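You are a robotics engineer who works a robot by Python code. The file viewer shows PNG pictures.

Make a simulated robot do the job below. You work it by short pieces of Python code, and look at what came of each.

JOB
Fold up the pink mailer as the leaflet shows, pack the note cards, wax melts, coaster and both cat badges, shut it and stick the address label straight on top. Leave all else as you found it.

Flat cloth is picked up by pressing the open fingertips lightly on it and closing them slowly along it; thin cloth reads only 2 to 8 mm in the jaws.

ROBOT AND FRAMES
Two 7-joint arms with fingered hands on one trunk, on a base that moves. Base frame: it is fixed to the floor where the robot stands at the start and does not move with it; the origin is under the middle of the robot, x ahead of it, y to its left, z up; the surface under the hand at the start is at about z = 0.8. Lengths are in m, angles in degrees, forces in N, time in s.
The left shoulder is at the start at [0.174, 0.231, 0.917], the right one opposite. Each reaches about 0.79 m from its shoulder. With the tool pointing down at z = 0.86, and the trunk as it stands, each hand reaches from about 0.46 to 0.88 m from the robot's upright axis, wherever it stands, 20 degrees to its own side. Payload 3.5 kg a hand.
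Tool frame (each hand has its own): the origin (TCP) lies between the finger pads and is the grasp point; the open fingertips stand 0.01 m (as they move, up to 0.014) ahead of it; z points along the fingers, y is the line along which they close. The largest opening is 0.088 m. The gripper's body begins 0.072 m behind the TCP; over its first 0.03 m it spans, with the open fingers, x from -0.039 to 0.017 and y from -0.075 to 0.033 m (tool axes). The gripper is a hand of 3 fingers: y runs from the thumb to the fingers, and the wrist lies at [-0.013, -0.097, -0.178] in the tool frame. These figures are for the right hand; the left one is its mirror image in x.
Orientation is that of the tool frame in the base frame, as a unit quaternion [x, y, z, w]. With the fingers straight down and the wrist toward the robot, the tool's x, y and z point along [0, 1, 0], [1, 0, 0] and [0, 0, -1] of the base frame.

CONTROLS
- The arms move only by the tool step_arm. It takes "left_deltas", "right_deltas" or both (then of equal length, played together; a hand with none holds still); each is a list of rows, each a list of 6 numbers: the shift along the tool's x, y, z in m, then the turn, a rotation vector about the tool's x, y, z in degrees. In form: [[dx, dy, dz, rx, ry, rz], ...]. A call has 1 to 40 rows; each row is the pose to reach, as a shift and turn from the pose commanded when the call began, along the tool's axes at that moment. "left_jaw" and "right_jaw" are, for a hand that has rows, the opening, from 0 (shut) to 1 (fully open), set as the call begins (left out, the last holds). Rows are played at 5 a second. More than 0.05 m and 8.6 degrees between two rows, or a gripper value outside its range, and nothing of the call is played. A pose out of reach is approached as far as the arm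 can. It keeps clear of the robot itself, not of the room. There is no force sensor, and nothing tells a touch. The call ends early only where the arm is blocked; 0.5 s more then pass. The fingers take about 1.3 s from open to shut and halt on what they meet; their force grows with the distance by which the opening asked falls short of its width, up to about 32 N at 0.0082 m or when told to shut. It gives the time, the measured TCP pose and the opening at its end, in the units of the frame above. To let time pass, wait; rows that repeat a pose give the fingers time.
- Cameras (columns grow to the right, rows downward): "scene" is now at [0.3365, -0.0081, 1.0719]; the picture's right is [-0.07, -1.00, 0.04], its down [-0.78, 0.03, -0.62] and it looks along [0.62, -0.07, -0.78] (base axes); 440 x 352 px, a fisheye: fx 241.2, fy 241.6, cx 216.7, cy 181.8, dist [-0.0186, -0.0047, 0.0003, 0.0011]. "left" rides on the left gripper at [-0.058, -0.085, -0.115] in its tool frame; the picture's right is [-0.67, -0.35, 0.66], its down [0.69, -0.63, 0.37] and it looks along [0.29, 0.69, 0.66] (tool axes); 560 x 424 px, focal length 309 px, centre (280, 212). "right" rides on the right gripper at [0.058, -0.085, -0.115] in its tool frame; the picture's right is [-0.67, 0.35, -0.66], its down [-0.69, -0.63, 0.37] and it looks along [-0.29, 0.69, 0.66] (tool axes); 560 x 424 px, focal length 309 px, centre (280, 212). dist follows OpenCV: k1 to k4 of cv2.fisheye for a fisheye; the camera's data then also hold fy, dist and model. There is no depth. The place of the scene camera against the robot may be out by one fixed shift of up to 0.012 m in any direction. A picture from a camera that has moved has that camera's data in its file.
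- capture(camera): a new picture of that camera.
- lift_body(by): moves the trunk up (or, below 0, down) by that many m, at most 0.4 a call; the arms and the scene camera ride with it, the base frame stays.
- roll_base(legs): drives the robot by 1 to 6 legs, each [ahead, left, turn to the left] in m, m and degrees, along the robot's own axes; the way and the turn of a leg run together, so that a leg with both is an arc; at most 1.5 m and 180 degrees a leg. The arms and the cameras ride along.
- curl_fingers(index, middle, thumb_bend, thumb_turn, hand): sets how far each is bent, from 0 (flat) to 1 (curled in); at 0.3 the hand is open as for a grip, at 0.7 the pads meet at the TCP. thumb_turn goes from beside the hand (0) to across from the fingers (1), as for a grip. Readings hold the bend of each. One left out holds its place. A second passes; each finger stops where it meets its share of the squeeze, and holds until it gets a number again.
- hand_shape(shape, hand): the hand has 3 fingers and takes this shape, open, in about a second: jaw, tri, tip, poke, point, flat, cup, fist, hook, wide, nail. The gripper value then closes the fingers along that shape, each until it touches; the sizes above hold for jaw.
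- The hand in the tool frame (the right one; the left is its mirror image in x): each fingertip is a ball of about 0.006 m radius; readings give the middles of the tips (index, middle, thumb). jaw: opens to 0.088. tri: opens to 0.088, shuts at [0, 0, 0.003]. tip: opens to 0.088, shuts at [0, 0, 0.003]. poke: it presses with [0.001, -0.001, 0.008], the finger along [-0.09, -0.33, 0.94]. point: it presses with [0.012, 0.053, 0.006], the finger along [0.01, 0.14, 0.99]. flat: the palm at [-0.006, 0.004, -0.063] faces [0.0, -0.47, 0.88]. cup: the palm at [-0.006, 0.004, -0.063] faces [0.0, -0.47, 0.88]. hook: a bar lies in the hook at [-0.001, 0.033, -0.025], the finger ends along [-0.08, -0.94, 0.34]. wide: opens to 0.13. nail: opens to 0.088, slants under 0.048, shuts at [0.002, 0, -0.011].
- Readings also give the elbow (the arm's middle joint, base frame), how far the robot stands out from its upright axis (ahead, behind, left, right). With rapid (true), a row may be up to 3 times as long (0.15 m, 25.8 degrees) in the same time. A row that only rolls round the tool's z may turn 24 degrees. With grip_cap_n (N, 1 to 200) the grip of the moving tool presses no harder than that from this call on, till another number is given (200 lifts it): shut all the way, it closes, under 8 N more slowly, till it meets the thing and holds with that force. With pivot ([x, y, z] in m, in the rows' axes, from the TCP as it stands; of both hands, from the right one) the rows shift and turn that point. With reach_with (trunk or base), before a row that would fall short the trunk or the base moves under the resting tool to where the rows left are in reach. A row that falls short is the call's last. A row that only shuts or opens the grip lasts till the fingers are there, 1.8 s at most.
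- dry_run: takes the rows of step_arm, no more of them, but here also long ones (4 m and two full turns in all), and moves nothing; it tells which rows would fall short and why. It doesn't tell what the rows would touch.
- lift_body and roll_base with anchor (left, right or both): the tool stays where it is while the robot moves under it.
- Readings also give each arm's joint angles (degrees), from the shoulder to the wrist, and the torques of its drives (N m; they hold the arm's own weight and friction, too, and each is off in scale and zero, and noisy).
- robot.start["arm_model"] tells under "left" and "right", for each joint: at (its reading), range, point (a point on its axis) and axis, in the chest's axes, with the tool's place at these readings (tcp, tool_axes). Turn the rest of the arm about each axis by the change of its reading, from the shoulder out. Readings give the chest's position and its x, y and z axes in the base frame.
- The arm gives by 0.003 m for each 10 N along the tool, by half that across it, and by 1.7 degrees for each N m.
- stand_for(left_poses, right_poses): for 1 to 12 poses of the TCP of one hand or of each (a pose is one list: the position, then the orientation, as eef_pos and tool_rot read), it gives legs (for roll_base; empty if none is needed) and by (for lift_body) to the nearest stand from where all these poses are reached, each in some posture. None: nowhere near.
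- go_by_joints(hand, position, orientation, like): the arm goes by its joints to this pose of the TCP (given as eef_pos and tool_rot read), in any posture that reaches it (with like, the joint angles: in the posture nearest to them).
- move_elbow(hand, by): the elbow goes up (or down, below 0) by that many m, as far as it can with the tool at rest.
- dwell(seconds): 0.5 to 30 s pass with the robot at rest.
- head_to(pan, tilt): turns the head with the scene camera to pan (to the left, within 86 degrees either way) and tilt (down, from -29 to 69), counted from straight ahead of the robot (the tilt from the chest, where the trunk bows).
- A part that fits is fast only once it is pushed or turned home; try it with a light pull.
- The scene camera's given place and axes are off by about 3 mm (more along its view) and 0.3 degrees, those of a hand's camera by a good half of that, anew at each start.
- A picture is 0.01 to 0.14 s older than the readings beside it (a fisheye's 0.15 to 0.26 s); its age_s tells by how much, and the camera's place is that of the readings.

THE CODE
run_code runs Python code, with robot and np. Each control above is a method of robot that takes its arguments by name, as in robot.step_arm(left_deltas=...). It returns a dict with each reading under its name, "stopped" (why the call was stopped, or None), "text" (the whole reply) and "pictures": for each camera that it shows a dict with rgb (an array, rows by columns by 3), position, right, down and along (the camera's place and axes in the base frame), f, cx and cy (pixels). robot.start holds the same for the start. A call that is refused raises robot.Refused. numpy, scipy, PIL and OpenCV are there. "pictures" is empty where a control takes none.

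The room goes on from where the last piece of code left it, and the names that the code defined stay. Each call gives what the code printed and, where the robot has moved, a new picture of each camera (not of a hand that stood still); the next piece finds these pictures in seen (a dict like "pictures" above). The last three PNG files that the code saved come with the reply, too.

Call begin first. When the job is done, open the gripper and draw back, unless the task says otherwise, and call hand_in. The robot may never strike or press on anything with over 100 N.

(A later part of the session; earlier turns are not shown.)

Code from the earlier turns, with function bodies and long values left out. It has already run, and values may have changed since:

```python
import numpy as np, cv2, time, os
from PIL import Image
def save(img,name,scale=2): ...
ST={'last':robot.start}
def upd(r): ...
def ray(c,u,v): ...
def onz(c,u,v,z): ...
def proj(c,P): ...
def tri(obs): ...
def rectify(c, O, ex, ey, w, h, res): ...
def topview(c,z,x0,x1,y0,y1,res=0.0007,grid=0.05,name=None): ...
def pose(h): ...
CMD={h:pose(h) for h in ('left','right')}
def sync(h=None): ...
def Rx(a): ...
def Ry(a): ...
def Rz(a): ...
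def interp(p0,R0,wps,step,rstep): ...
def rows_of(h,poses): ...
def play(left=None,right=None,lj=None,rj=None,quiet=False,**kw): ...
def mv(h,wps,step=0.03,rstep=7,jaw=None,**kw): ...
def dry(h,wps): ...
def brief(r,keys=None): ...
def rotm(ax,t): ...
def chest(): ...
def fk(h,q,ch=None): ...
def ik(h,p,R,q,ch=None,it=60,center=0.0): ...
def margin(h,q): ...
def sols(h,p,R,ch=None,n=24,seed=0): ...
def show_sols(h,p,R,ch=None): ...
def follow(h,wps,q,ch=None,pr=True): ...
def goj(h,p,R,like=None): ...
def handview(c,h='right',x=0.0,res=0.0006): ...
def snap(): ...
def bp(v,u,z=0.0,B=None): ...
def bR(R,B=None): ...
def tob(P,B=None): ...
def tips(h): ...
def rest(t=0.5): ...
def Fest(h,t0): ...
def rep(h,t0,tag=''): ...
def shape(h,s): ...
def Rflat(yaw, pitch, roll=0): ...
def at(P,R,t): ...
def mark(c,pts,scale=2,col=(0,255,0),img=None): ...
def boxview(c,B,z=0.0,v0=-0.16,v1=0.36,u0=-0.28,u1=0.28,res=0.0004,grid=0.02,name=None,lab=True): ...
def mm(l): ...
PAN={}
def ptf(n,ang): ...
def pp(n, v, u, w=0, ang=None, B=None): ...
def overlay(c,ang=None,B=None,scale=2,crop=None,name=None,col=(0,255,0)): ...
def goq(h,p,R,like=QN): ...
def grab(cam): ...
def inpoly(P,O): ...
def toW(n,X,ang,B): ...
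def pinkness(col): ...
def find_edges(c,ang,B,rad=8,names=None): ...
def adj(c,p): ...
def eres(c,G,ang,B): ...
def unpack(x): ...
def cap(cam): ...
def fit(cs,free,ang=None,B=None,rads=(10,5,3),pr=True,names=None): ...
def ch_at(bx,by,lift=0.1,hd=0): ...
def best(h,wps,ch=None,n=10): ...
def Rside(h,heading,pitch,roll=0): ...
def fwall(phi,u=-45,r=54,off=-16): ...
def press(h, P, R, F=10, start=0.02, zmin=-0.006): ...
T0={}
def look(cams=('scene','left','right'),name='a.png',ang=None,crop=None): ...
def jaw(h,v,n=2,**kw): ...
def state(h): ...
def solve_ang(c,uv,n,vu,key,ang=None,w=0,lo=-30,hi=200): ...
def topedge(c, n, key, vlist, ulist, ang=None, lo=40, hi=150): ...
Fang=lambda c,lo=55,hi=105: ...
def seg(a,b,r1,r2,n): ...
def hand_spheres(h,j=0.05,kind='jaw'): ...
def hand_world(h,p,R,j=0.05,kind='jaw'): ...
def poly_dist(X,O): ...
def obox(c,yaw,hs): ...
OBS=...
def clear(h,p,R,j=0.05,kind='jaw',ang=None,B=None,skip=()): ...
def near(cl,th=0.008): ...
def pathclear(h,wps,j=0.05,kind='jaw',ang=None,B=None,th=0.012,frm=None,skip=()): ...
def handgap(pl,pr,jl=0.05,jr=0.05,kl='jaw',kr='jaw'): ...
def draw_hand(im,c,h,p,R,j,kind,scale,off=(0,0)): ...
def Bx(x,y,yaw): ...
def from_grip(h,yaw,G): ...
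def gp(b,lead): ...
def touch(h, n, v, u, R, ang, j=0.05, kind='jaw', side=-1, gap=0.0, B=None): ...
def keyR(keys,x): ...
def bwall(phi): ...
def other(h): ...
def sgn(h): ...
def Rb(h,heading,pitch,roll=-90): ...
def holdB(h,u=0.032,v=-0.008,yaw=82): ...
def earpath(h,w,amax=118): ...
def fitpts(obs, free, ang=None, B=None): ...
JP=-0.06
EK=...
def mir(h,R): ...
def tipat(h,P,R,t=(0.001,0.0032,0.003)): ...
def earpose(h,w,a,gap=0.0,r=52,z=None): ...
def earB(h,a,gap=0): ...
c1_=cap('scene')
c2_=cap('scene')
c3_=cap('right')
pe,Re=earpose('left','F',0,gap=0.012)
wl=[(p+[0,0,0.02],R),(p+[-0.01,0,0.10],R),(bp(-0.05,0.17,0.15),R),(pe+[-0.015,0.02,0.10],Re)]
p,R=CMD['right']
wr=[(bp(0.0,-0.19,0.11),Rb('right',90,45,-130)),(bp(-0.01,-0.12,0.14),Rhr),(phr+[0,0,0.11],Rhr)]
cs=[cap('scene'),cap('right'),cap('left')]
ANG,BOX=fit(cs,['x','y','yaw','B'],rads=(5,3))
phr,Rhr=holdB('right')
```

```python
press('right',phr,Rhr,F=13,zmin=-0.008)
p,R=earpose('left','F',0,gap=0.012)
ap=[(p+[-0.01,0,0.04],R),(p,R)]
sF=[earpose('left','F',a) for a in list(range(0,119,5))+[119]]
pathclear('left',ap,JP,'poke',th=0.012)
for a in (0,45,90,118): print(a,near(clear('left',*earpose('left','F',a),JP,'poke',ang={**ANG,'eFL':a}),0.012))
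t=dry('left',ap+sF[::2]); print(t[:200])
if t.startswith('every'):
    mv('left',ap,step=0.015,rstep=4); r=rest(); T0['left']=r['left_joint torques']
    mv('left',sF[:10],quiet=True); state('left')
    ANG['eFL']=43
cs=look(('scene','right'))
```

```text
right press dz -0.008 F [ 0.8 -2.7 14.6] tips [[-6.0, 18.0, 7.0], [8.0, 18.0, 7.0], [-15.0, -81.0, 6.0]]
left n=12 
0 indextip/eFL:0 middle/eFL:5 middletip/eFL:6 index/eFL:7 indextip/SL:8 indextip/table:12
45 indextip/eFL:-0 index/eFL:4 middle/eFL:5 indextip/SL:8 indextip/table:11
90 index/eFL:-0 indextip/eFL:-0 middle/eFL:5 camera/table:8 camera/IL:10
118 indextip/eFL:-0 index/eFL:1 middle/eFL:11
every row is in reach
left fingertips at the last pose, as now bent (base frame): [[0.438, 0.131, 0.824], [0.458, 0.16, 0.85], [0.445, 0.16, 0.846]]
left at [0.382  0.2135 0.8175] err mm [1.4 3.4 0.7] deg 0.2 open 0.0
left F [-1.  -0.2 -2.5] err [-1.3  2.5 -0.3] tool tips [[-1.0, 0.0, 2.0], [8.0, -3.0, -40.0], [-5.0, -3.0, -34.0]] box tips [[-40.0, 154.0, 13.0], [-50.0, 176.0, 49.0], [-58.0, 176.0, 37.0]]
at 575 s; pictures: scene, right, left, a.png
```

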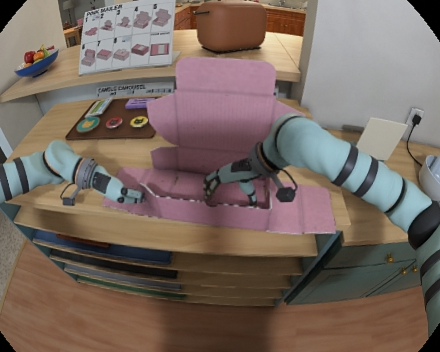

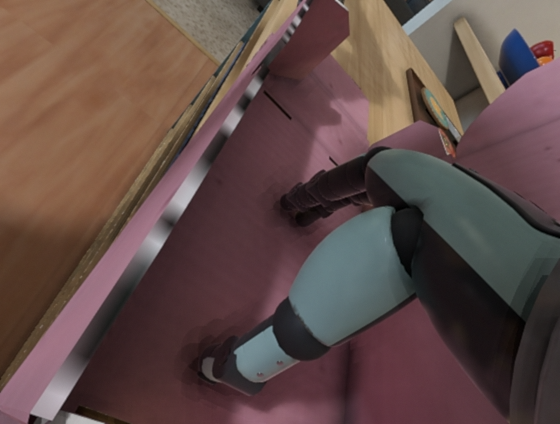

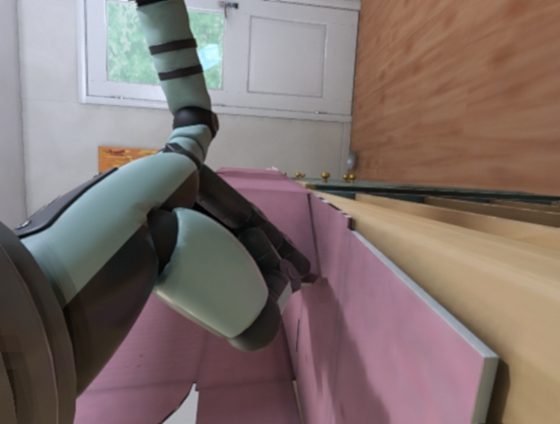

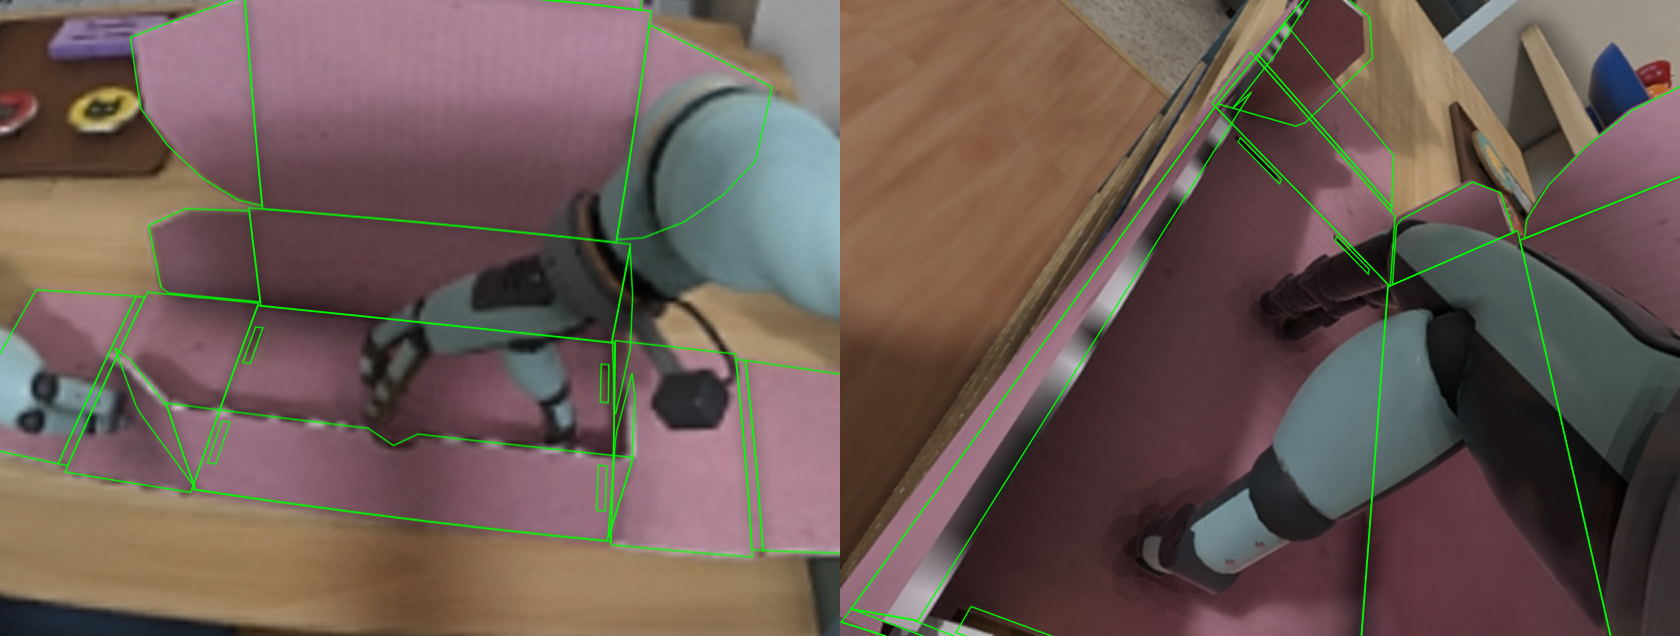

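```python
mv('left',sF[10:],quiet=True); state('left'); rest(15)
mv('left',sF[14:-1][::-1],quiet=True); ANG['eFL']=90
pc,Rc=CMD['left']
p,R=earB('left',0,gap=0.010)
sB=[earB('left',a) for a in list(range(0,119,5))+[119]]
ap=[(bp(-0.02,0.19,0.04),Rc),(bp(0.03,0.205,0.045),R),(bp(0.09,0.20,0.025),R),(p,R)]
pathclear('left',ap,JP,'poke',th=0.012)
t=dry('left',ap+sB[::2]); print(t[:300]); follow('left',[CMD['left']]+ap+sB,ST['last']['left_joint angles'])
if t.startswith('every'):
    r=mv('left',ap,step=0.015,rstep=5); r2=rest(); T0['left']=r2['left_joint torques']
    if not r['bad']:
        mv('left',sB[:10],quiet=True); state('left'); ANG['eBL']=43
cs=look(('scene','left'))
```

```text
left F [-2.5  2.7 -3.6] err [0.5 2.5 1.5] tool tips [[-2.0, 0.0, 2.0], [8.0, -3.0, -40.0], [-5.0, -3.0, -34.0]] box tips [[-20.0, 94.0, 21.0], [-4.0, 125.0, 48.0], [-18.0, 123.0, 44.0]]
left n=44 thumb/eBL:5@43 indextip/table:7@43 indextip/eBL:10@43 thumbtip/eBL:12@43
every row is in reach
left fingertips at the last pose, as now bent (base frame): [[0.482, 0.128, 0.825], [0.487, 0.165, 0.844], [0.477, 0.156, 0.847]]
left start [ 85.  63. -82.  74. -29.  77.  28.] end [ 75.  61. -73.  85.   5.  32.  83.] margin 38 err 0.0000 minJ6 31 elbowz 0.96
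left at [0.5544 0.1907 0.816 ] err mm [-1.   4.1  1.8] deg 0.2 open 0.0
left F [1.3 1.1 0.6] err [-1.2  2.4  0.1] tool tips [[-2.0, 0.0, 2.0], [8.0, -3.0, -40.0], [-5.0, -3.0, -34.0]] box tips [[35.0, 153.0, 16.0], [38.0, 194.0, 27.0], [34.0, 183.0, 36.0]]
at 612 s; pictures: scene, left, a.png
```

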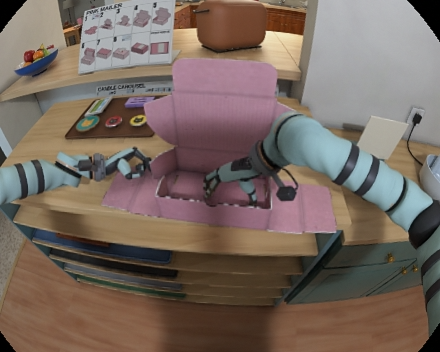

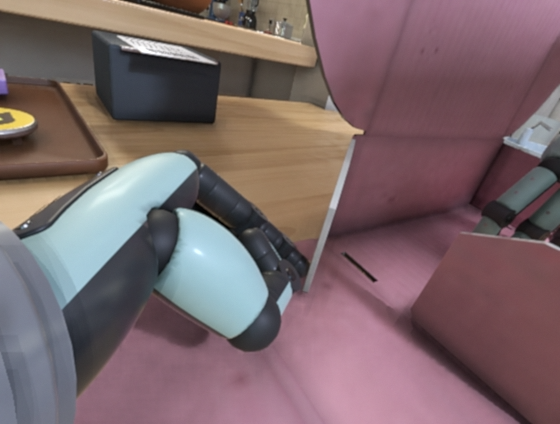

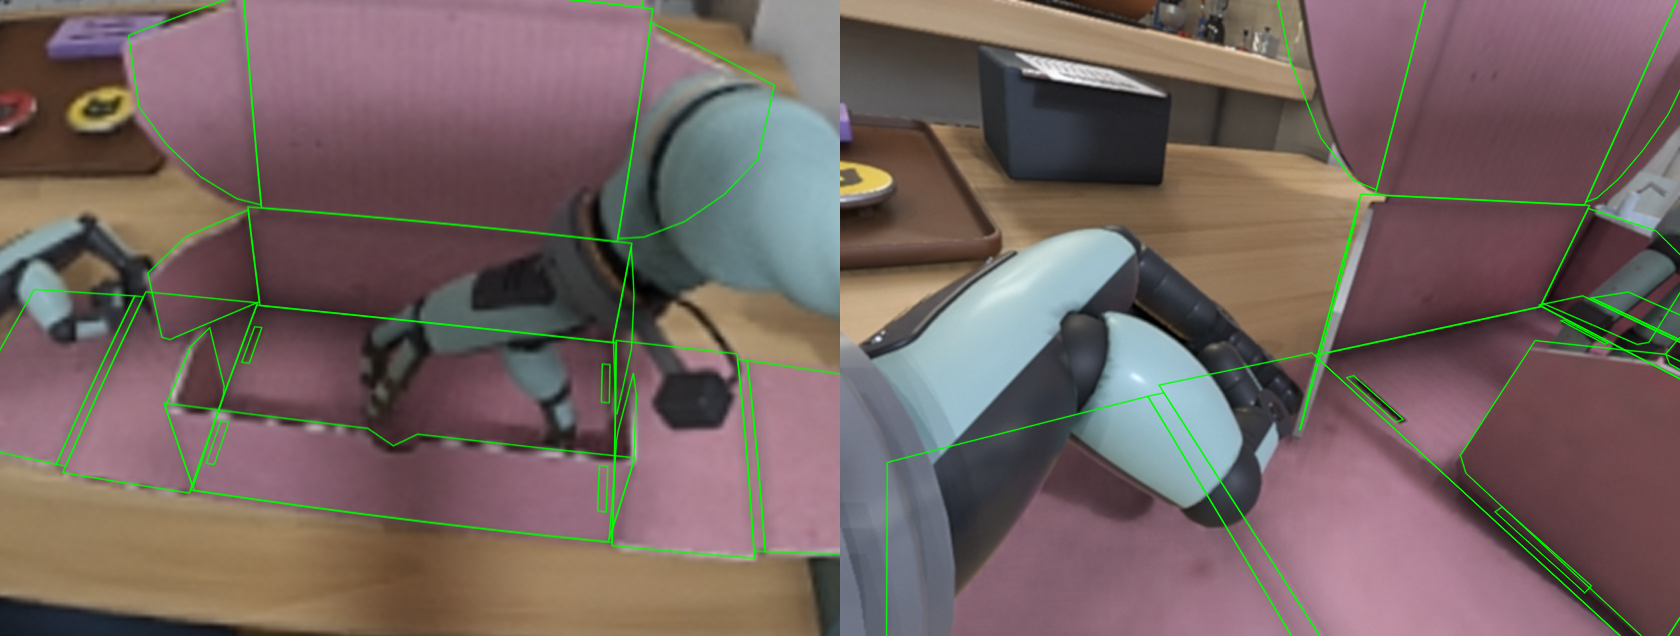

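```python
mv('left',sB[10:],quiet=True); state('left'); rest(15)
mv('left',sB[14:-1][::-1],quiet=True)
p,R=CMD['left']; mv('left',(p+Rz(BOX['yaw']).apply([0,0.03,0.02]),R),quiet=True); rest(1)
ANG['eBL']=90
cs=[cap('scene'),cap('left')]; ANG,BOX=fit(cs,['x','y','yaw','B'],rads=(6,4,3))
Image.fromarray(np.hstack([overlay(cs[0],scale=4,crop=(100,40,300,252)),overlay(cs[1],scale=2)])).save('b.png')
```

```text
left F [ 9.4 -5.  -3.4] err [0.1 3.  0.3] tool tips [[-3.0, -5.0, -2.0], [8.0, -3.0, -40.0], [-5.0, -3.0, -34.0]] box tips [[19.0, 101.0, 21.0], [23.0, 135.0, 42.0], [14.0, 124.0, 44.0]]
fit [0.4442 0.0355 0.8032] yaw -8.3 {'B': 87.3} res [0.39, 0.54] {'base': 40, 'F': 38, 'B': 1, 'lid': 3, 'T': 37, 'eBL': 6, 'wL': 33, 'SL': 19, 'IL': 35, 'eBR': 5, 'wR': 31, 'SR': 18, 'IR': 41, 'eFL': 3}
at 638 s; pictures: scene, left, b.png
```

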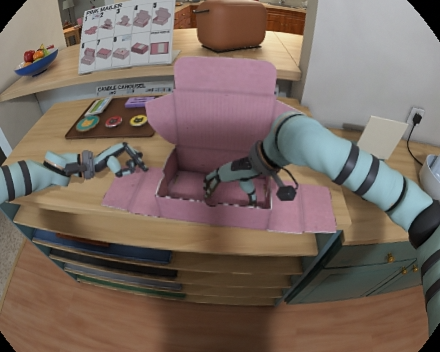

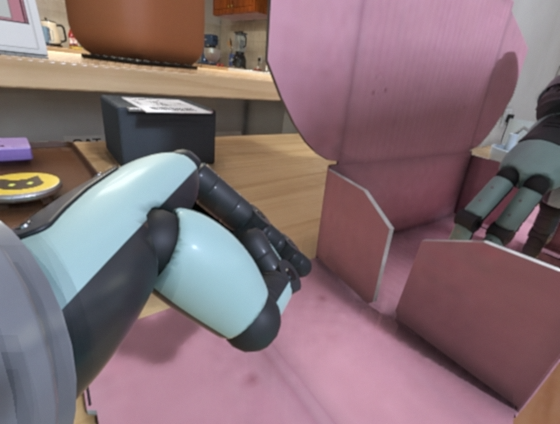

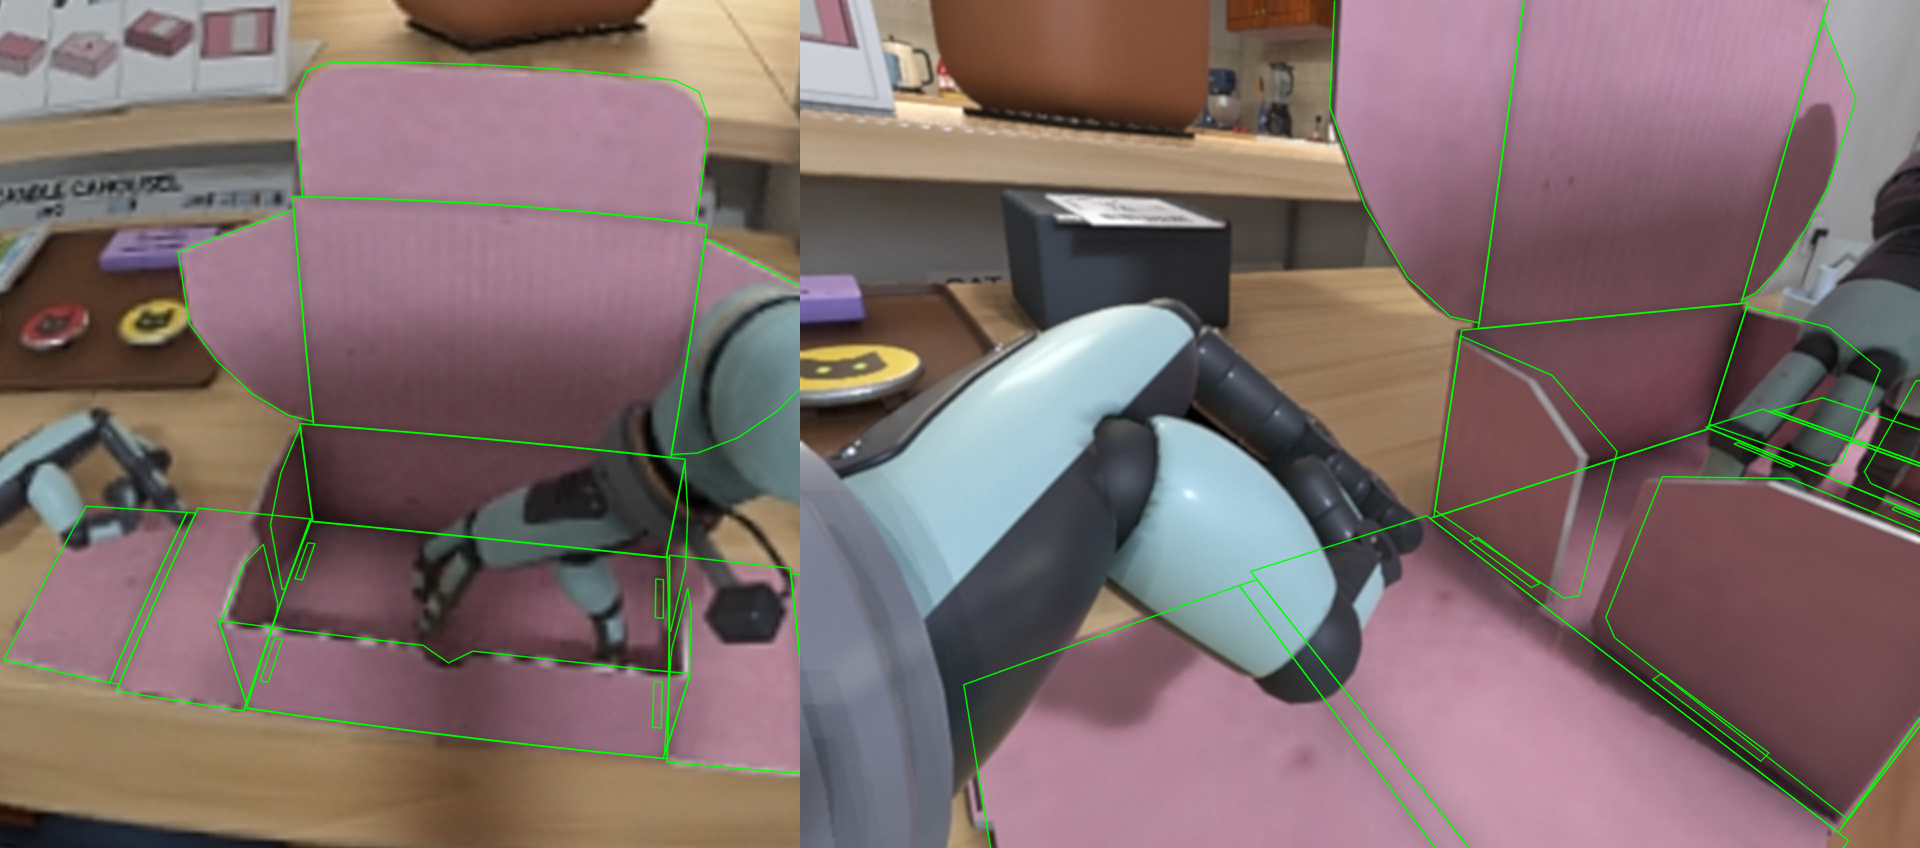

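```python
EK['B']=[(0,Rside('right',100,28,-175)),(60,Rside('right',95,30,-170)),(95,Rside('right',88,32,-160)),(122,Rside('right',84,34,-150))]
def earB(h,a,gap=0): return earpose(h,'B',a,gap,r=np.interp(a,[0,50,80,110],[55,52,52,48]),z=np.interp(a,[0,60,100],[12,13,26]))
for a in (105,120): print(a,near(clear('left',*earB('left',a),JP,'poke',ang={**ANG,'eBL':a}),0.012))
mv('left',[earB('left',a) for a in range(70,101,5)],quiet=True); state('left')
mv('left',[earB('left',a) for a in range(105,121,5)],quiet=True); state('left')
c1_=cap('scene'); c4_=cap('right')
Image.fromarray(np.hstack([overlay(c1_,{**ANG,'eBL':118},scale=6,crop=(120,130,230,236)),overlay(c4_,{**ANG,'eBL':118},scale=1.5)])).save('b.png')
```

```text
105 indextip/eBL:-0 index/eBL:4 thumb/eFL:9
120 indextip/eBL:-0 index/eBL:2 thumb/eFL:3 thumbtip/eFL:11
left F [ 7.4 -3.4 -1.7] err [-0.2  2.2 -0.7] tool tips [[-2.0, -0.0, 2.0], [8.0, -3.0, -40.0], [-5.0, -3.0, -34.0]] box tips [[16.0, 109.0, 28.0], [16.0, 151.0, 42.0], [11.0, 139.0, 49.0]]
left F [ 8.1 -3.8 -2.1] err [0.4 2.6 1. ] tool tips [[-2.0, 1.0, 3.0], [8.0, -3.0, -40.0], [-5.0, -3.0, -34.0]] box tips [[22.0, 92.0, 29.0], [20.0, 134.0, 44.0], [14.0, 122.0, 50.0]]
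at 645 s; pictures: scene, left, b.png
```

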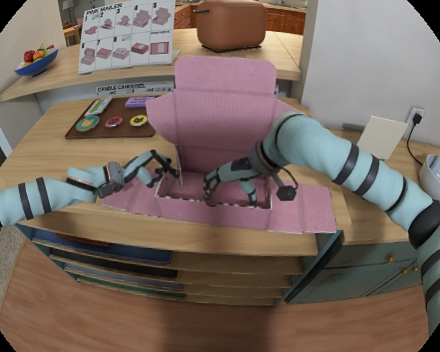

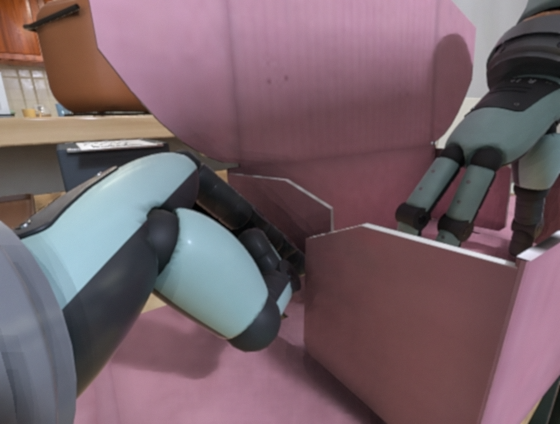

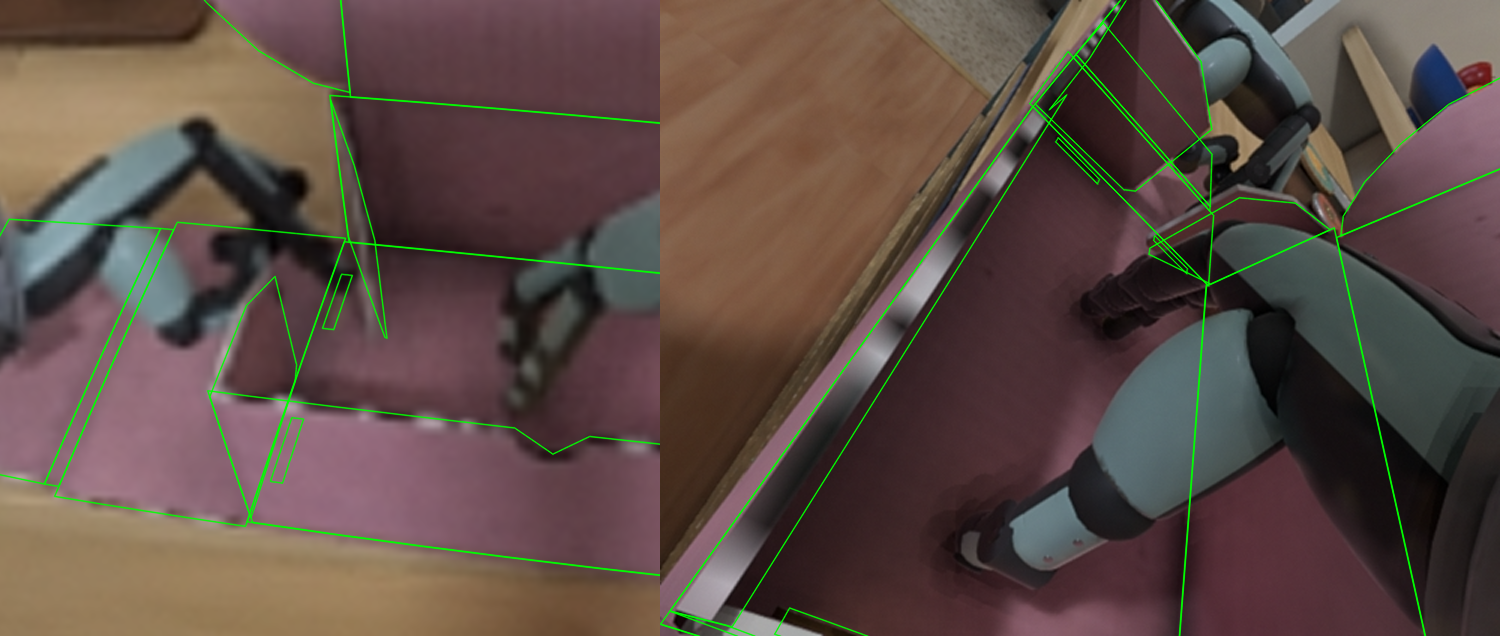

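```python
mv('left',[earB('left',124)],quiet=True); rest(15)
mv('left',[earB('left',a) for a in range(120,69,-5)],quiet=True)
p,R=CMD['left']; mv('left',(p+Rz(BOX['yaw']).apply([0,0.03,0.02]),R),quiet=True); rest(1)
cs=[cap('scene'),cap('left')]
Image.fromarray(np.hstack([overlay(cs[0],scale=6,crop=(130,130,290,236)),overlay(cs[1],scale=1.5)])).save('b.png')
```

```text
at 668 s; pictures: scene, left, b.png
```

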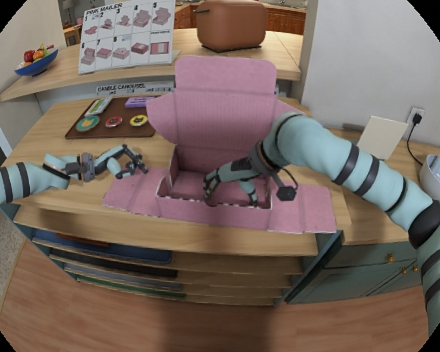

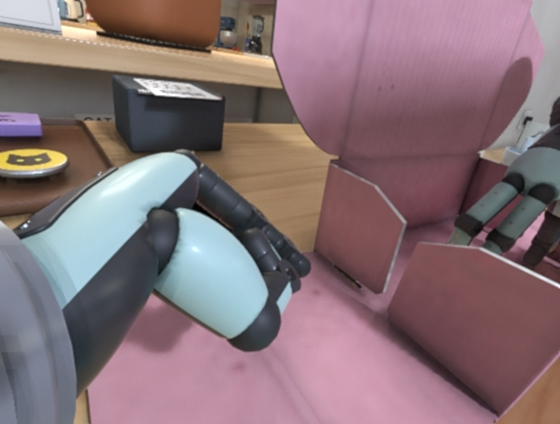

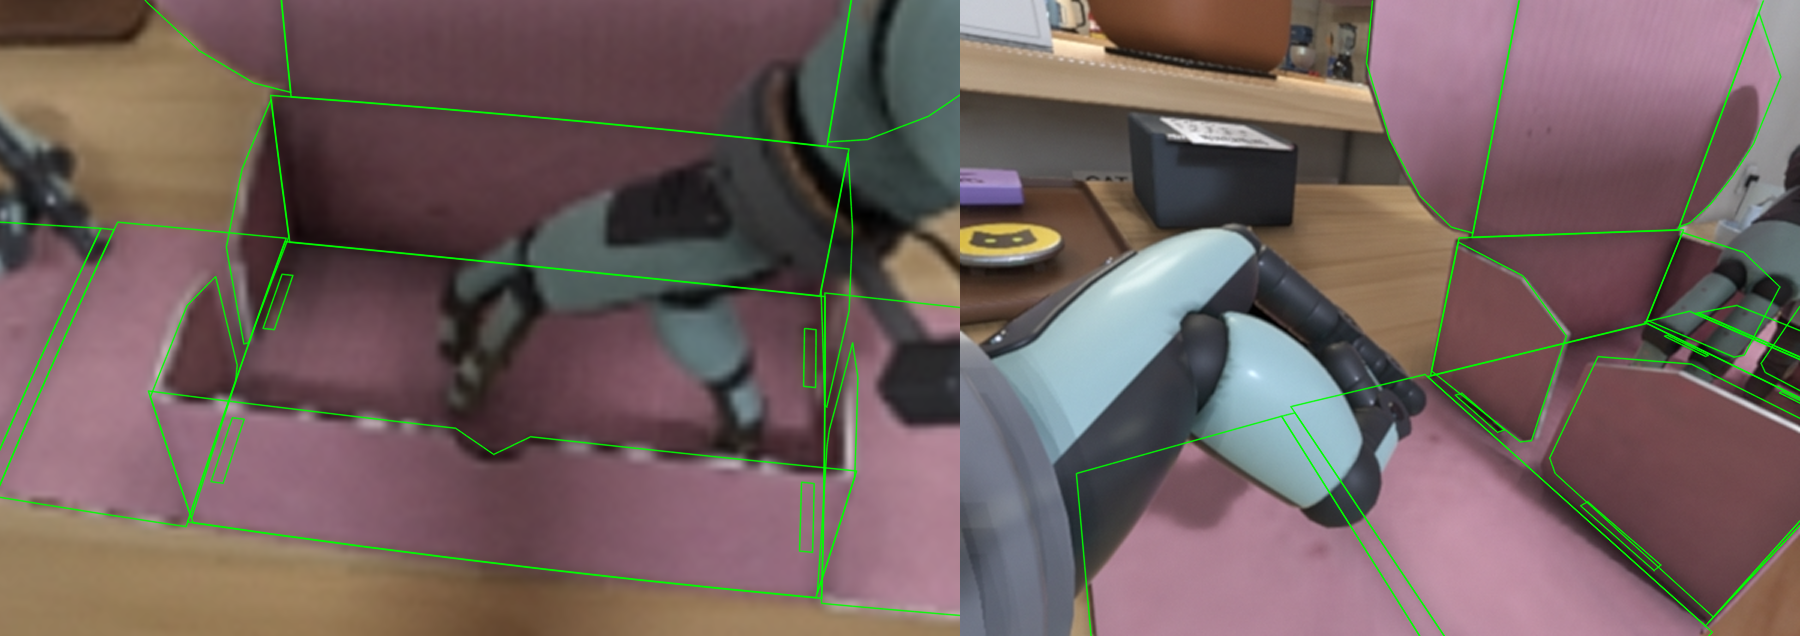

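```python
def ptf(n,ang):
    par,hp,ax,_=PAN[n]
    if par is None: return np.eye(3),np.zeros(3)
    R0,t0_=ptf(par,ang); Ri=rotm(ax,np.radians(ang.get(n,0))); p=np.array([hp[0],hp[1],-1.5])/1000
    return R0@Ri,t0_+R0@(p-Ri@p)
ANG.update(eBL=90,eFL=88,F=87)
KS=[(0,Rside('right',25,-3,0)),(20,Rside('right',35,5,0)),(45,Rside('right',55,20,-20)),(70,Rside('right',75,35,-60)),(92,Rside('right',85,38,-80))]
def sidelift(h,a,gap=0):
    sn='R' if h=='right' else 'L'; s=-sgn(h); R=bR(mir(h,keyR(KS,a)))
    v=np.interp(a,[0,20,45,75],[-62,-60,-50,-20])
    return touch(h,'S'+sn,v,s*(108+56),R,{**ANG,'S'+sn:a},gap=gap),R
for a in (-10,0,10,20,30,45,60,75,90):
    p,R=sidelift('right',a); print(a,np.round(tob(p)*1000),near(clear('right',p,R,ang={**ANG,'SR':max(a,0)}),0.012))
for o in best('right',[sidelift('right',a) for a in range(-10,91,10)])[:3]: print(o)
def rollpose(h,al,be,r=50,zt=28,v=0.0,sq=0.0):
    sn='R' if h=='right' else 'L'; s=-sgn(h); an={**ANG,'S'+sn:al,'s'+sn:be/2,'I'+sn:be/2}
    Pf=tob(pp('I'+sn,v*1000,s*(188+r),-9,an)); Pt=tob(pp('S'+sn,v*1000,s*(108+zt),-9,an))
    d=Pf-Pt; w=np.linalg.norm(d); pitch=np.degrees(np.arctan2(-s*d[1],d[2]))
    if pitch<30: pitch=30; w=min(w,0.095)
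    w=min(w,0.097)
    R=Rb(h,90,pitch,-90); j=(w-0.012)/0.088
    p=bp(*Pf)-R.apply([-0.002*sgn(h),w/2,0.003])
    return p,R,max(0,j-sq/0.088),an,pitch
for al,be in [(65,0),(80,0),(90,0),(90,30),(90,60),(90,90),(90,120),(90,150),(90,180)]:
    p,R,j,an,pt=rollpose('right',al,be); print(al,be,np.round(tob(p)*1000),'j %.2f pitch %.0f'%(j,pt),near(clear('right',p,R,j,ang=an),0.01),handgap(holdB('left'),(p,R),1,j))
for o in best('right',[rollpose('right',*k)[:2] for k in [(65,0),(90,0),(90,30),(90,60),(90,90),(90,120),(90,150),(90,180)]])[:3]: print(o)
```

```text
-10 [ -62. -161.  -26.] middletip/SR:8 middle/SR:9 thumbtip/table:9
0 [ -62. -164.  -18.] middletip/SR:-0 middle/SR:2 thumb/SR:9 thumbtip/SR:9 thumbtip/table:10 thumb/sR:10 thumbtip/sR:10 thumb/IR:10
10 [ -61. -166.  -10.] middletip/SR:0 middle/SR:1 thumbtip/table:8 thumbtip/SR:12
20 [ -60. -167.   -1.] middletip/SR:0 middle/SR:1 thumbtip/table:7
30 [ -56. -167.    8.] middle/SR:-2 middletip/SR:0 thumbtip/table:6 index/SR:11
45 [ -50. -163.   23.] middle/SR:-3 middle/sR:-0 middletip/SR:-0 middle/IR:4 index/SR:7 middletip/sR:8 indextip/SR:9
60 [ -35. -154.   37.] middle/IR:-5 middle/sR:-3 middle/SR:-2 middletip/SR:0 index/IR:1 index/sR:2 index/SR:2 middletip/sR:4 indextip/SR:5 middletip/IR:9
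75 [ -20. -139.   48.] middle/sR:-1 middle/SR:-1 middletip/SR:0 middle/IR:0 index/SR:1 index/sR:2 indextip/SR:2 middletip/sR:2 index/IR:2 middletip/IR:7 indextip/sR:7 indextip/IR:11
90 [ -20. -123.   54.] middletip/SR:0 middletip/eFR:0 indextip/SR:0 indextip/eFR:1 middle/sR:2 middle/SR:2 middletip/sR:2 index/sR:3 index/SR:3 middle/IR:3 indextip/sR:4 index/IR:4 index/eFR:4 middletip/IR:6 indextip/IR:8 middle/eFR:9 thumbtip/SR:11 thumbtip/eFR:11
(np.float64(24.328578507023835), array([  5.,  24.,  -2., 118., -91.,  47.,   4.]), array([ 45.,  56., -26.,  95., -52.,  60.,  74.]), 45)
(np.float64(24.11387284793446), array([  8.,  43., -16., 118., -62.,  25.,  -5.]), array([ 53.,  65., -42.,  96., -32.,  54.,  63.]), 24)
(np.float64(23.743814251635015), array([ 13.,  54., -26., 119., -19.,  16., -38.]), array([ 65.,  71., -61.,  96., -12.,  52.,  48.]), 16)
65 0 [  -2. -196.   74.] j 0.94 pitch 30 indextip/IR:0 middletip/IR:0 index/IR:2 middle/IR:2 (148, 'index', 'indextip')
80 0 [  -2. -164.   86.] j 0.94 pitch 30 indextip/IR:0 middletip/IR:0 index/IR:6 middle/IR:6 (127, 'index', 'indextip')
90 0 [  -2. -142.   89.] j 0.94 pitch 30 indextip/IR:0 middletip/IR:0 index/IR:8 middle/IR:8 (110, 'index', 'indextip')
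90 30 [  -2. -114.   86.] j 0.94 pitch 30 indextip/IR:0 middletip/IR:0 (86, 'index', 'indextip')
90 60 [ -2. -93.  69.] j 0.96 pitch 31 indextip/IR:-0 middletip/IR:0 thumbtip/SR:1 thumbtip/eFR:2 thumbtip/eBR:5 (58, 'index', 'indextip')
90 90 [ -2. -87.  58.] j 0.82 pitch 47 indextip/IR:0 middletip/IR:0 thumbtip/SR:1 thumbtip/eFR:1 thumbtip/eBR:4 thumb/SR:10 thumb/eFR:10 (34, 'index', 'indextip')
90 120 [ -2. -87.  44.] j 0.63 pitch 63 indextip/IR:0 middletip/IR:0 thumbtip/SR:0 thumbtip/eFR:1 thumbtip/eBR:4 thumb/SR:6 thumb/eFR:7 thumb/eBR:9 (21, 'index', 'indextip')
90 150 [ -2. -94.  33.] j 0.38 pitch 80 indextip/IR:-0 middletip/IR:-0 thumbtip/SR:0 thumbtip/eFR:1 thumb/SR:3 thumb/eFR:4 thumbtip/eBR:4 thumb/eBR:7 thumb/sR:7 (26, 'index', 'index')
90 180 [  -2. -104.   27.] j 0.11 pitch 101 thumb/SR:-1 thumb/sR:-1 thumbtip/SR:-0 indextip/IR:-0 middletip/IR:-0 thumb/eFR:0 thumbtip/eFR:1 thumb/eBR:4 thumbtip/eBR:4 thumb/IR:5 middletip/eBR:5 thumbtip/IR:6 indextip/SR:6 middletip/SR:6 indextip/eFR:6 (29, 'index', 'index')
(np.float64(43.32994468392074), array([ 63.,  76., -63.,  86.,  -5.,  72.,  43.]), array([ 116.,   58., -104.,   93.,  -71.,   55.,  127.]), 38)
(np.float64(43.01143955960953), array([ 45.,  63., -28.,  86., -34.,  72.,  64.]), array([112.,  59., -97.,  93., -77.,  59., 129.]), 44)
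(np.float64(19.657459838610862), array([  45.,   18.,   28.,   86.,  144., -118.,  -22.]), array([  75.,   44.,  -38.,   92.,  116., -106.,    5.]), 101)
at 668 s; pictures: none, as the robot has not moved
```

```python
p,R=CMD['right']
wr=[(p+[0,0,0.02],R),(p+[-0.005,0,0.105],R),(bp(-0.04,-0.17,0.15),R)]
pathclear('right',wr,j=1,th=0.012); mv('right',wr,step=0.02,rstep=5)
jaw('right',0.05)
phl,Rhl=holdB('left',u=0.038)
wl=[(bp(0.0,0.19,0.11),Rb('left',90,45,-130)),(bp(-0.01,0.12,0.14),Rhl),(phl+[0,0,0.11],Rhl)]
pathclear('left',wl,JP,'poke',th=0.025); print(dry('left',wl+[(phl,Rhl)])[:100])
mv('left',wl,step=0.02,rstep=5)
shape('left','jaw'); rest()
cs=[cap('scene'),cap('right'),cap('left')]; ANG,BOX=fit(cs,['x','y','yaw','B'],rads=(5,3))
phl,Rhl=holdB('left',u=0.038); pathclear('left',[(phl,Rhl)],1,th=0.015,skip=('base','table'))
press('left',phl,Rhl,F=14,zmin=-0.008)
p0,R0=sidelift('right',-10)
wr=[(bp(-0.11,-0.17,0.09),Rside('right',55,50,0)),(bp(-0.115,-0.175,0.02),Rside('right',35,20,0)),(p0+Rz(BOX['yaw']).apply([-0.04,-0.01,-0.002]),R0),(p0,R0)]
pathclear('right',wr,th=0.02); print(dry('right',wr+[sidelift('right',a) for a in range(0,91,10)])[:300]); follow('right',[CMD['right']]+wr+[sidelift('right',a) for a in range(0,91,10)],ST['last']['right_joint angles']);
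```

```text
right n=26 indextip/base:2@0 middletip/base:2@0 thumbtip/base:3@0 indextip/table:5@0 middletip/table:5@0 thumbtip/table:6@0
right at [ 0.3802 -0.1276  0.9514] err mm [ 0.1 -0.6 -1.8] deg 0.2 open 0.0831
left n=33 
every row is in reach
left fingertips at the last pose, as now bent (base frame): [[0.439, 0.076, 0.
left at [0.4418 0.075  0.9224] err mm [-0.   0.8  0.2] deg 0.5 open 0.0
left jaw [0.31, 0.3, 0.35, 0.97] [[-0.0045, 0.0478, 0.0032], [0.009, 0.05, 0.0032], [-0.0003, -0.0499, 0.0007]]
fit [0.4431 0.037  0.8032] yaw -8.4 {'B': 86.1} res [0.44, 0.78, 1.78] {'base': 71, 'F': 67, 'B': 4, 'lid': 4, 'T': 51, 'eBL': 7, 'wL': 21, 'SL': 31, 'IL': 76, 'eBR': 11, 'wR': 52, 'SR': 45, 'IR': 90, 'eFR': 1}
left n=12 thumbtip/eFL:13@11 thumbtip/SL:15@11
left press dz -0.008 F [ 1.1  0.9 14.1] tips [[-7.0, -9.0, 6.0], [8.0, -8.0, 7.0], [-16.0, 89.0, 6.0]]
right n=43 middletip/SR:8@42 middle/SR:9@42 thumbtip/table:11@42 indextip/table:15@42 middletip/table:16@42 thumb/SR:17@42 thumbtip/SR:17@42 thumb/sR:17@42 thumbtip/sR:19@42 thumb/IR:19@42
every row is in reach
right fingertips at the last pose, as now bent (base frame): [[0.4, -0.072, 0.862], [0.415, -0.074, 0.864], [0.406, -0.084, 0.85]]
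right start [ 79.  72. -37. 108. 133. -89.   8.] end [  41.   18.   13.   95.  131. -102.  -36.] margin 14 err 0.0000 minJ6 78 elbowz 0.72
at 694 s; pictures: scene, right, left
```

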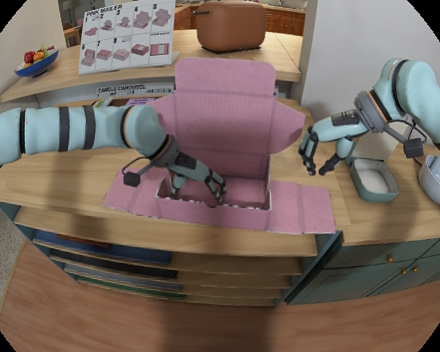

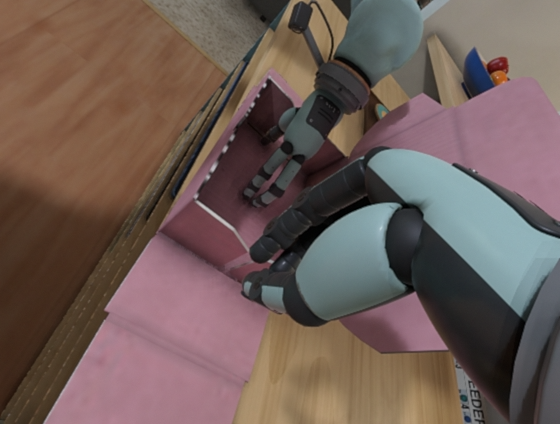

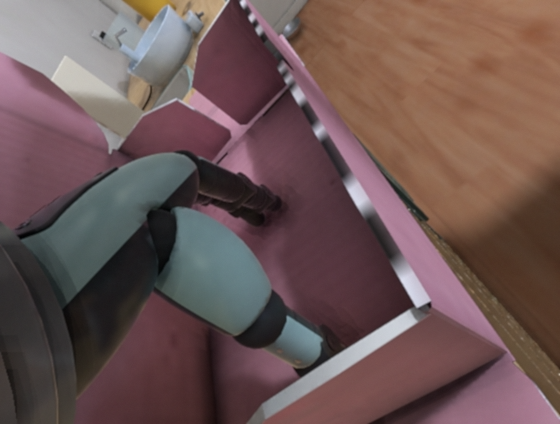

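```python
KS=[(0,Rside('right',25,-3,0)),(20,Rside('right',38,2,-5)),(45,Rside('right',60,14,-35)),(70,Rside('right',75,32,-65)),(92,Rside('right',85,38,-80))]
for a in (30,45,55,65,75): print(a,near(clear('right',*sidelift('right',a),ang={**ANG,'SR':a}),0.006), {k[0]:round(v*1000) for k,v in clear('right',*sidelift('right',a),ang={**ANG,'SR':a}).items() if k[1]=='table' and k[0] in('camera','wrist')})
r=mv('right',wr,step=0.015,rstep=4); r2=rest(); T0['right']=r2['right_joint torques']; print(r2['right_fingertips'],r2['right_elbow'],r2['right_joint angles'])
if not r['bad']:
    mv('right',[sidelift('right',a) for a in range(-5,46,5)],quiet=True); state('right'); state('left'); ANG['SR']=45
cs=look(('scene','left'))
```

```text
30 middle/SR:-2 middletip/SR:0 {'camera': 53, 'wrist': 42}
45 middle/sR:-2 middle/SR:-2 middle/IR:-1 middletip/SR:-0 index/SR:5 middletip/sR:5 {'camera': 39, 'wrist': 14}
55 middle/IR:-3 middle/sR:-2 middle/SR:-2 middletip/SR:-0 index/sR:2 index/SR:2 index/IR:3 middletip/sR:3 indextip/SR:4 {'camera': 38, 'wrist': 18}
65 middle/sR:-1 middle/SR:-1 middle/IR:-1 middletip/SR:-0 index/SR:1 index/sR:1 index/IR:1 indextip/SR:2 middletip/sR:2 {'camera': 36, 'wrist': 26}
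75 middle/sR:-1 middle/SR:-0 middletip/SR:0 index/SR:0 middle/IR:1 index/sR:1 indextip/SR:1 index/IR:2 middletip/sR:2 indextip/sR:5 {'camera': 35, 'wrist': 36}
right at [ 0.3574 -0.1104  0.7782] err mm [-0.8  2.4  1. ] deg 0.1 open 0.0063
[[0.005, 0.008, 0.0034], [-0.0108, 0.008, 0.0032], [-0.0001, -0.0092, 0.0012]] [-0.0695, -0.263, 0.7238] [4.5, 11.7, 4.6, 119.7, 108.0, -60.6, -145.4]
right F [-4.   7.2 -5.5] err [ 0.2 -0.1 -0.3] tool tips [[5.0, 8.0, 3.0], [-9.0, 8.0, 3.0], [-0.0, -9.0, 1.0]] box tips [[-56.0, -155.0, 23.0], [-48.0, -157.0, 33.0], [-43.0, -166.0, 18.0]]
left F [ 4.3 -0.7 14.3] err [-0.3  0.1  6.2] tool tips [[-4.0, 48.0, 3.0], [9.0, 50.0, 3.0], [0.0, -51.0, 1.0]] box tips [[-6.0, -10.0, 5.0], [8.0, -10.0, 5.0], [-16.0, 89.0, 5.0]]
at 710 s; pictures: scene, right, left, a.png
```

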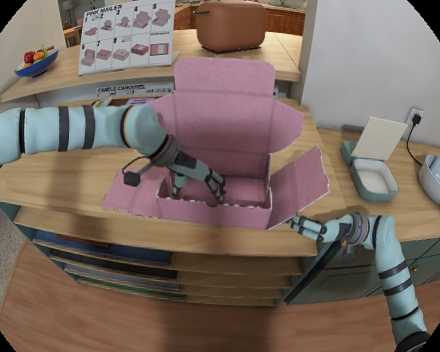

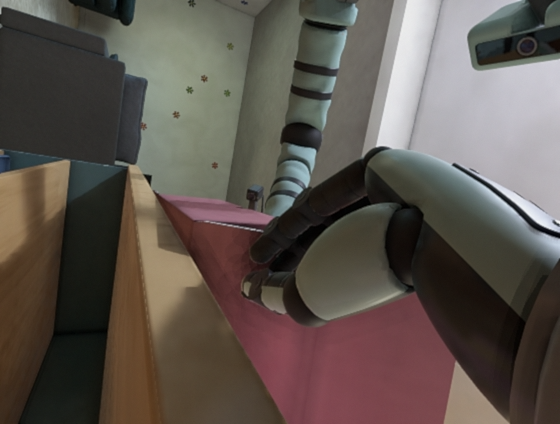

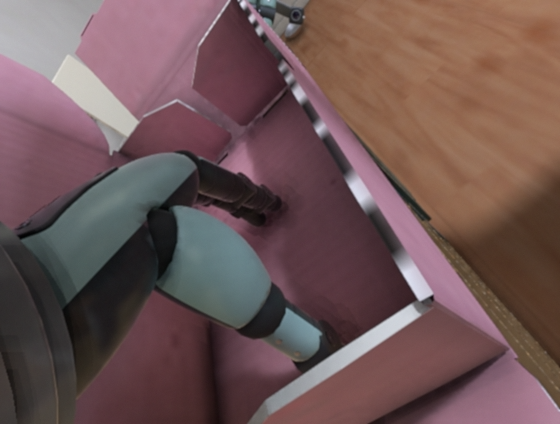

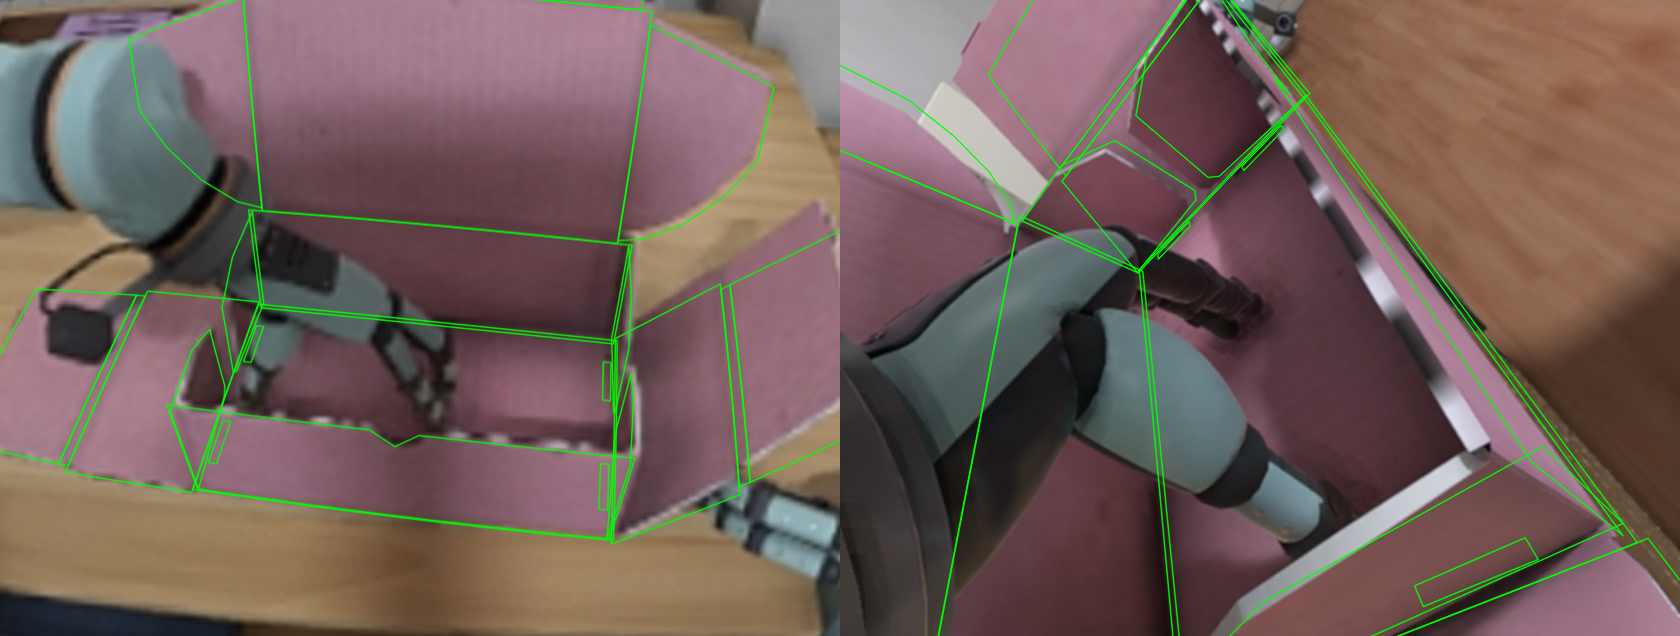

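```python
def armclear(h,Ps=None):
    if Ps is None: Ps=fk(h,ST['last'][h+'_joint angles'])[2]
    C=np.vstack([np.linspace(Ps[3],Ps[4],3),np.linspace(Ps[4],Ps[5],8)]); out={}
    for n,(c,M,hs) in OBS.items():
        q=np.abs((C-c)@M)-hs; out[n]=(np.linalg.norm(np.maximum(q,0),axis=1)-0.05).min()
    k=min(out,key=out.get); return k,round(out[k]*1000)
def armpath(h,wps):
    Q,mg,me=follow(h,[CMD[h]]+list(wps),ST['last'][h+'_joint angles'],pr=False)
    w=min((armclear(h,fk(h,q)[2]) for q in Q),key=lambda t:t[1]); print(h,'forearm',w,'margin %.0f err %.3f'%(mg,me),np.round(Q[-1]))
print(armclear('right')); wp=[sidelift('right',a) for a in range(50,91,5)]; armpath('right',wp)
mv('right',wp,quiet=True); state('right'); print(armclear('right'),ST['last']['right_joint angles']); ANG['SR']=90
rest(10)
cs=look(('scene','left'))
```

```text
('table', 28)
right forearm ('table', 22) margin 21 err 0.000 [  41.   17.   14.   96.  130. -103.  -35.]
right F [ -8.2   3.8 -10.5] err [-1.5 -1.1  0.2] tool tips [[5.0, 8.0, 4.0], [-10.0, 6.0, 3.0], [-0.0, -9.0, 1.0]] box tips [[-27.0, -116.0, 58.0], [-12.0, -119.0, 59.0], [-20.0, -129.0, 47.0]]
('table', 44) [40.1, 46.0, -13.3, 97.5, 146.8, -67.3, -60.6]
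at 723 s; pictures: scene, right, left, a.png
```

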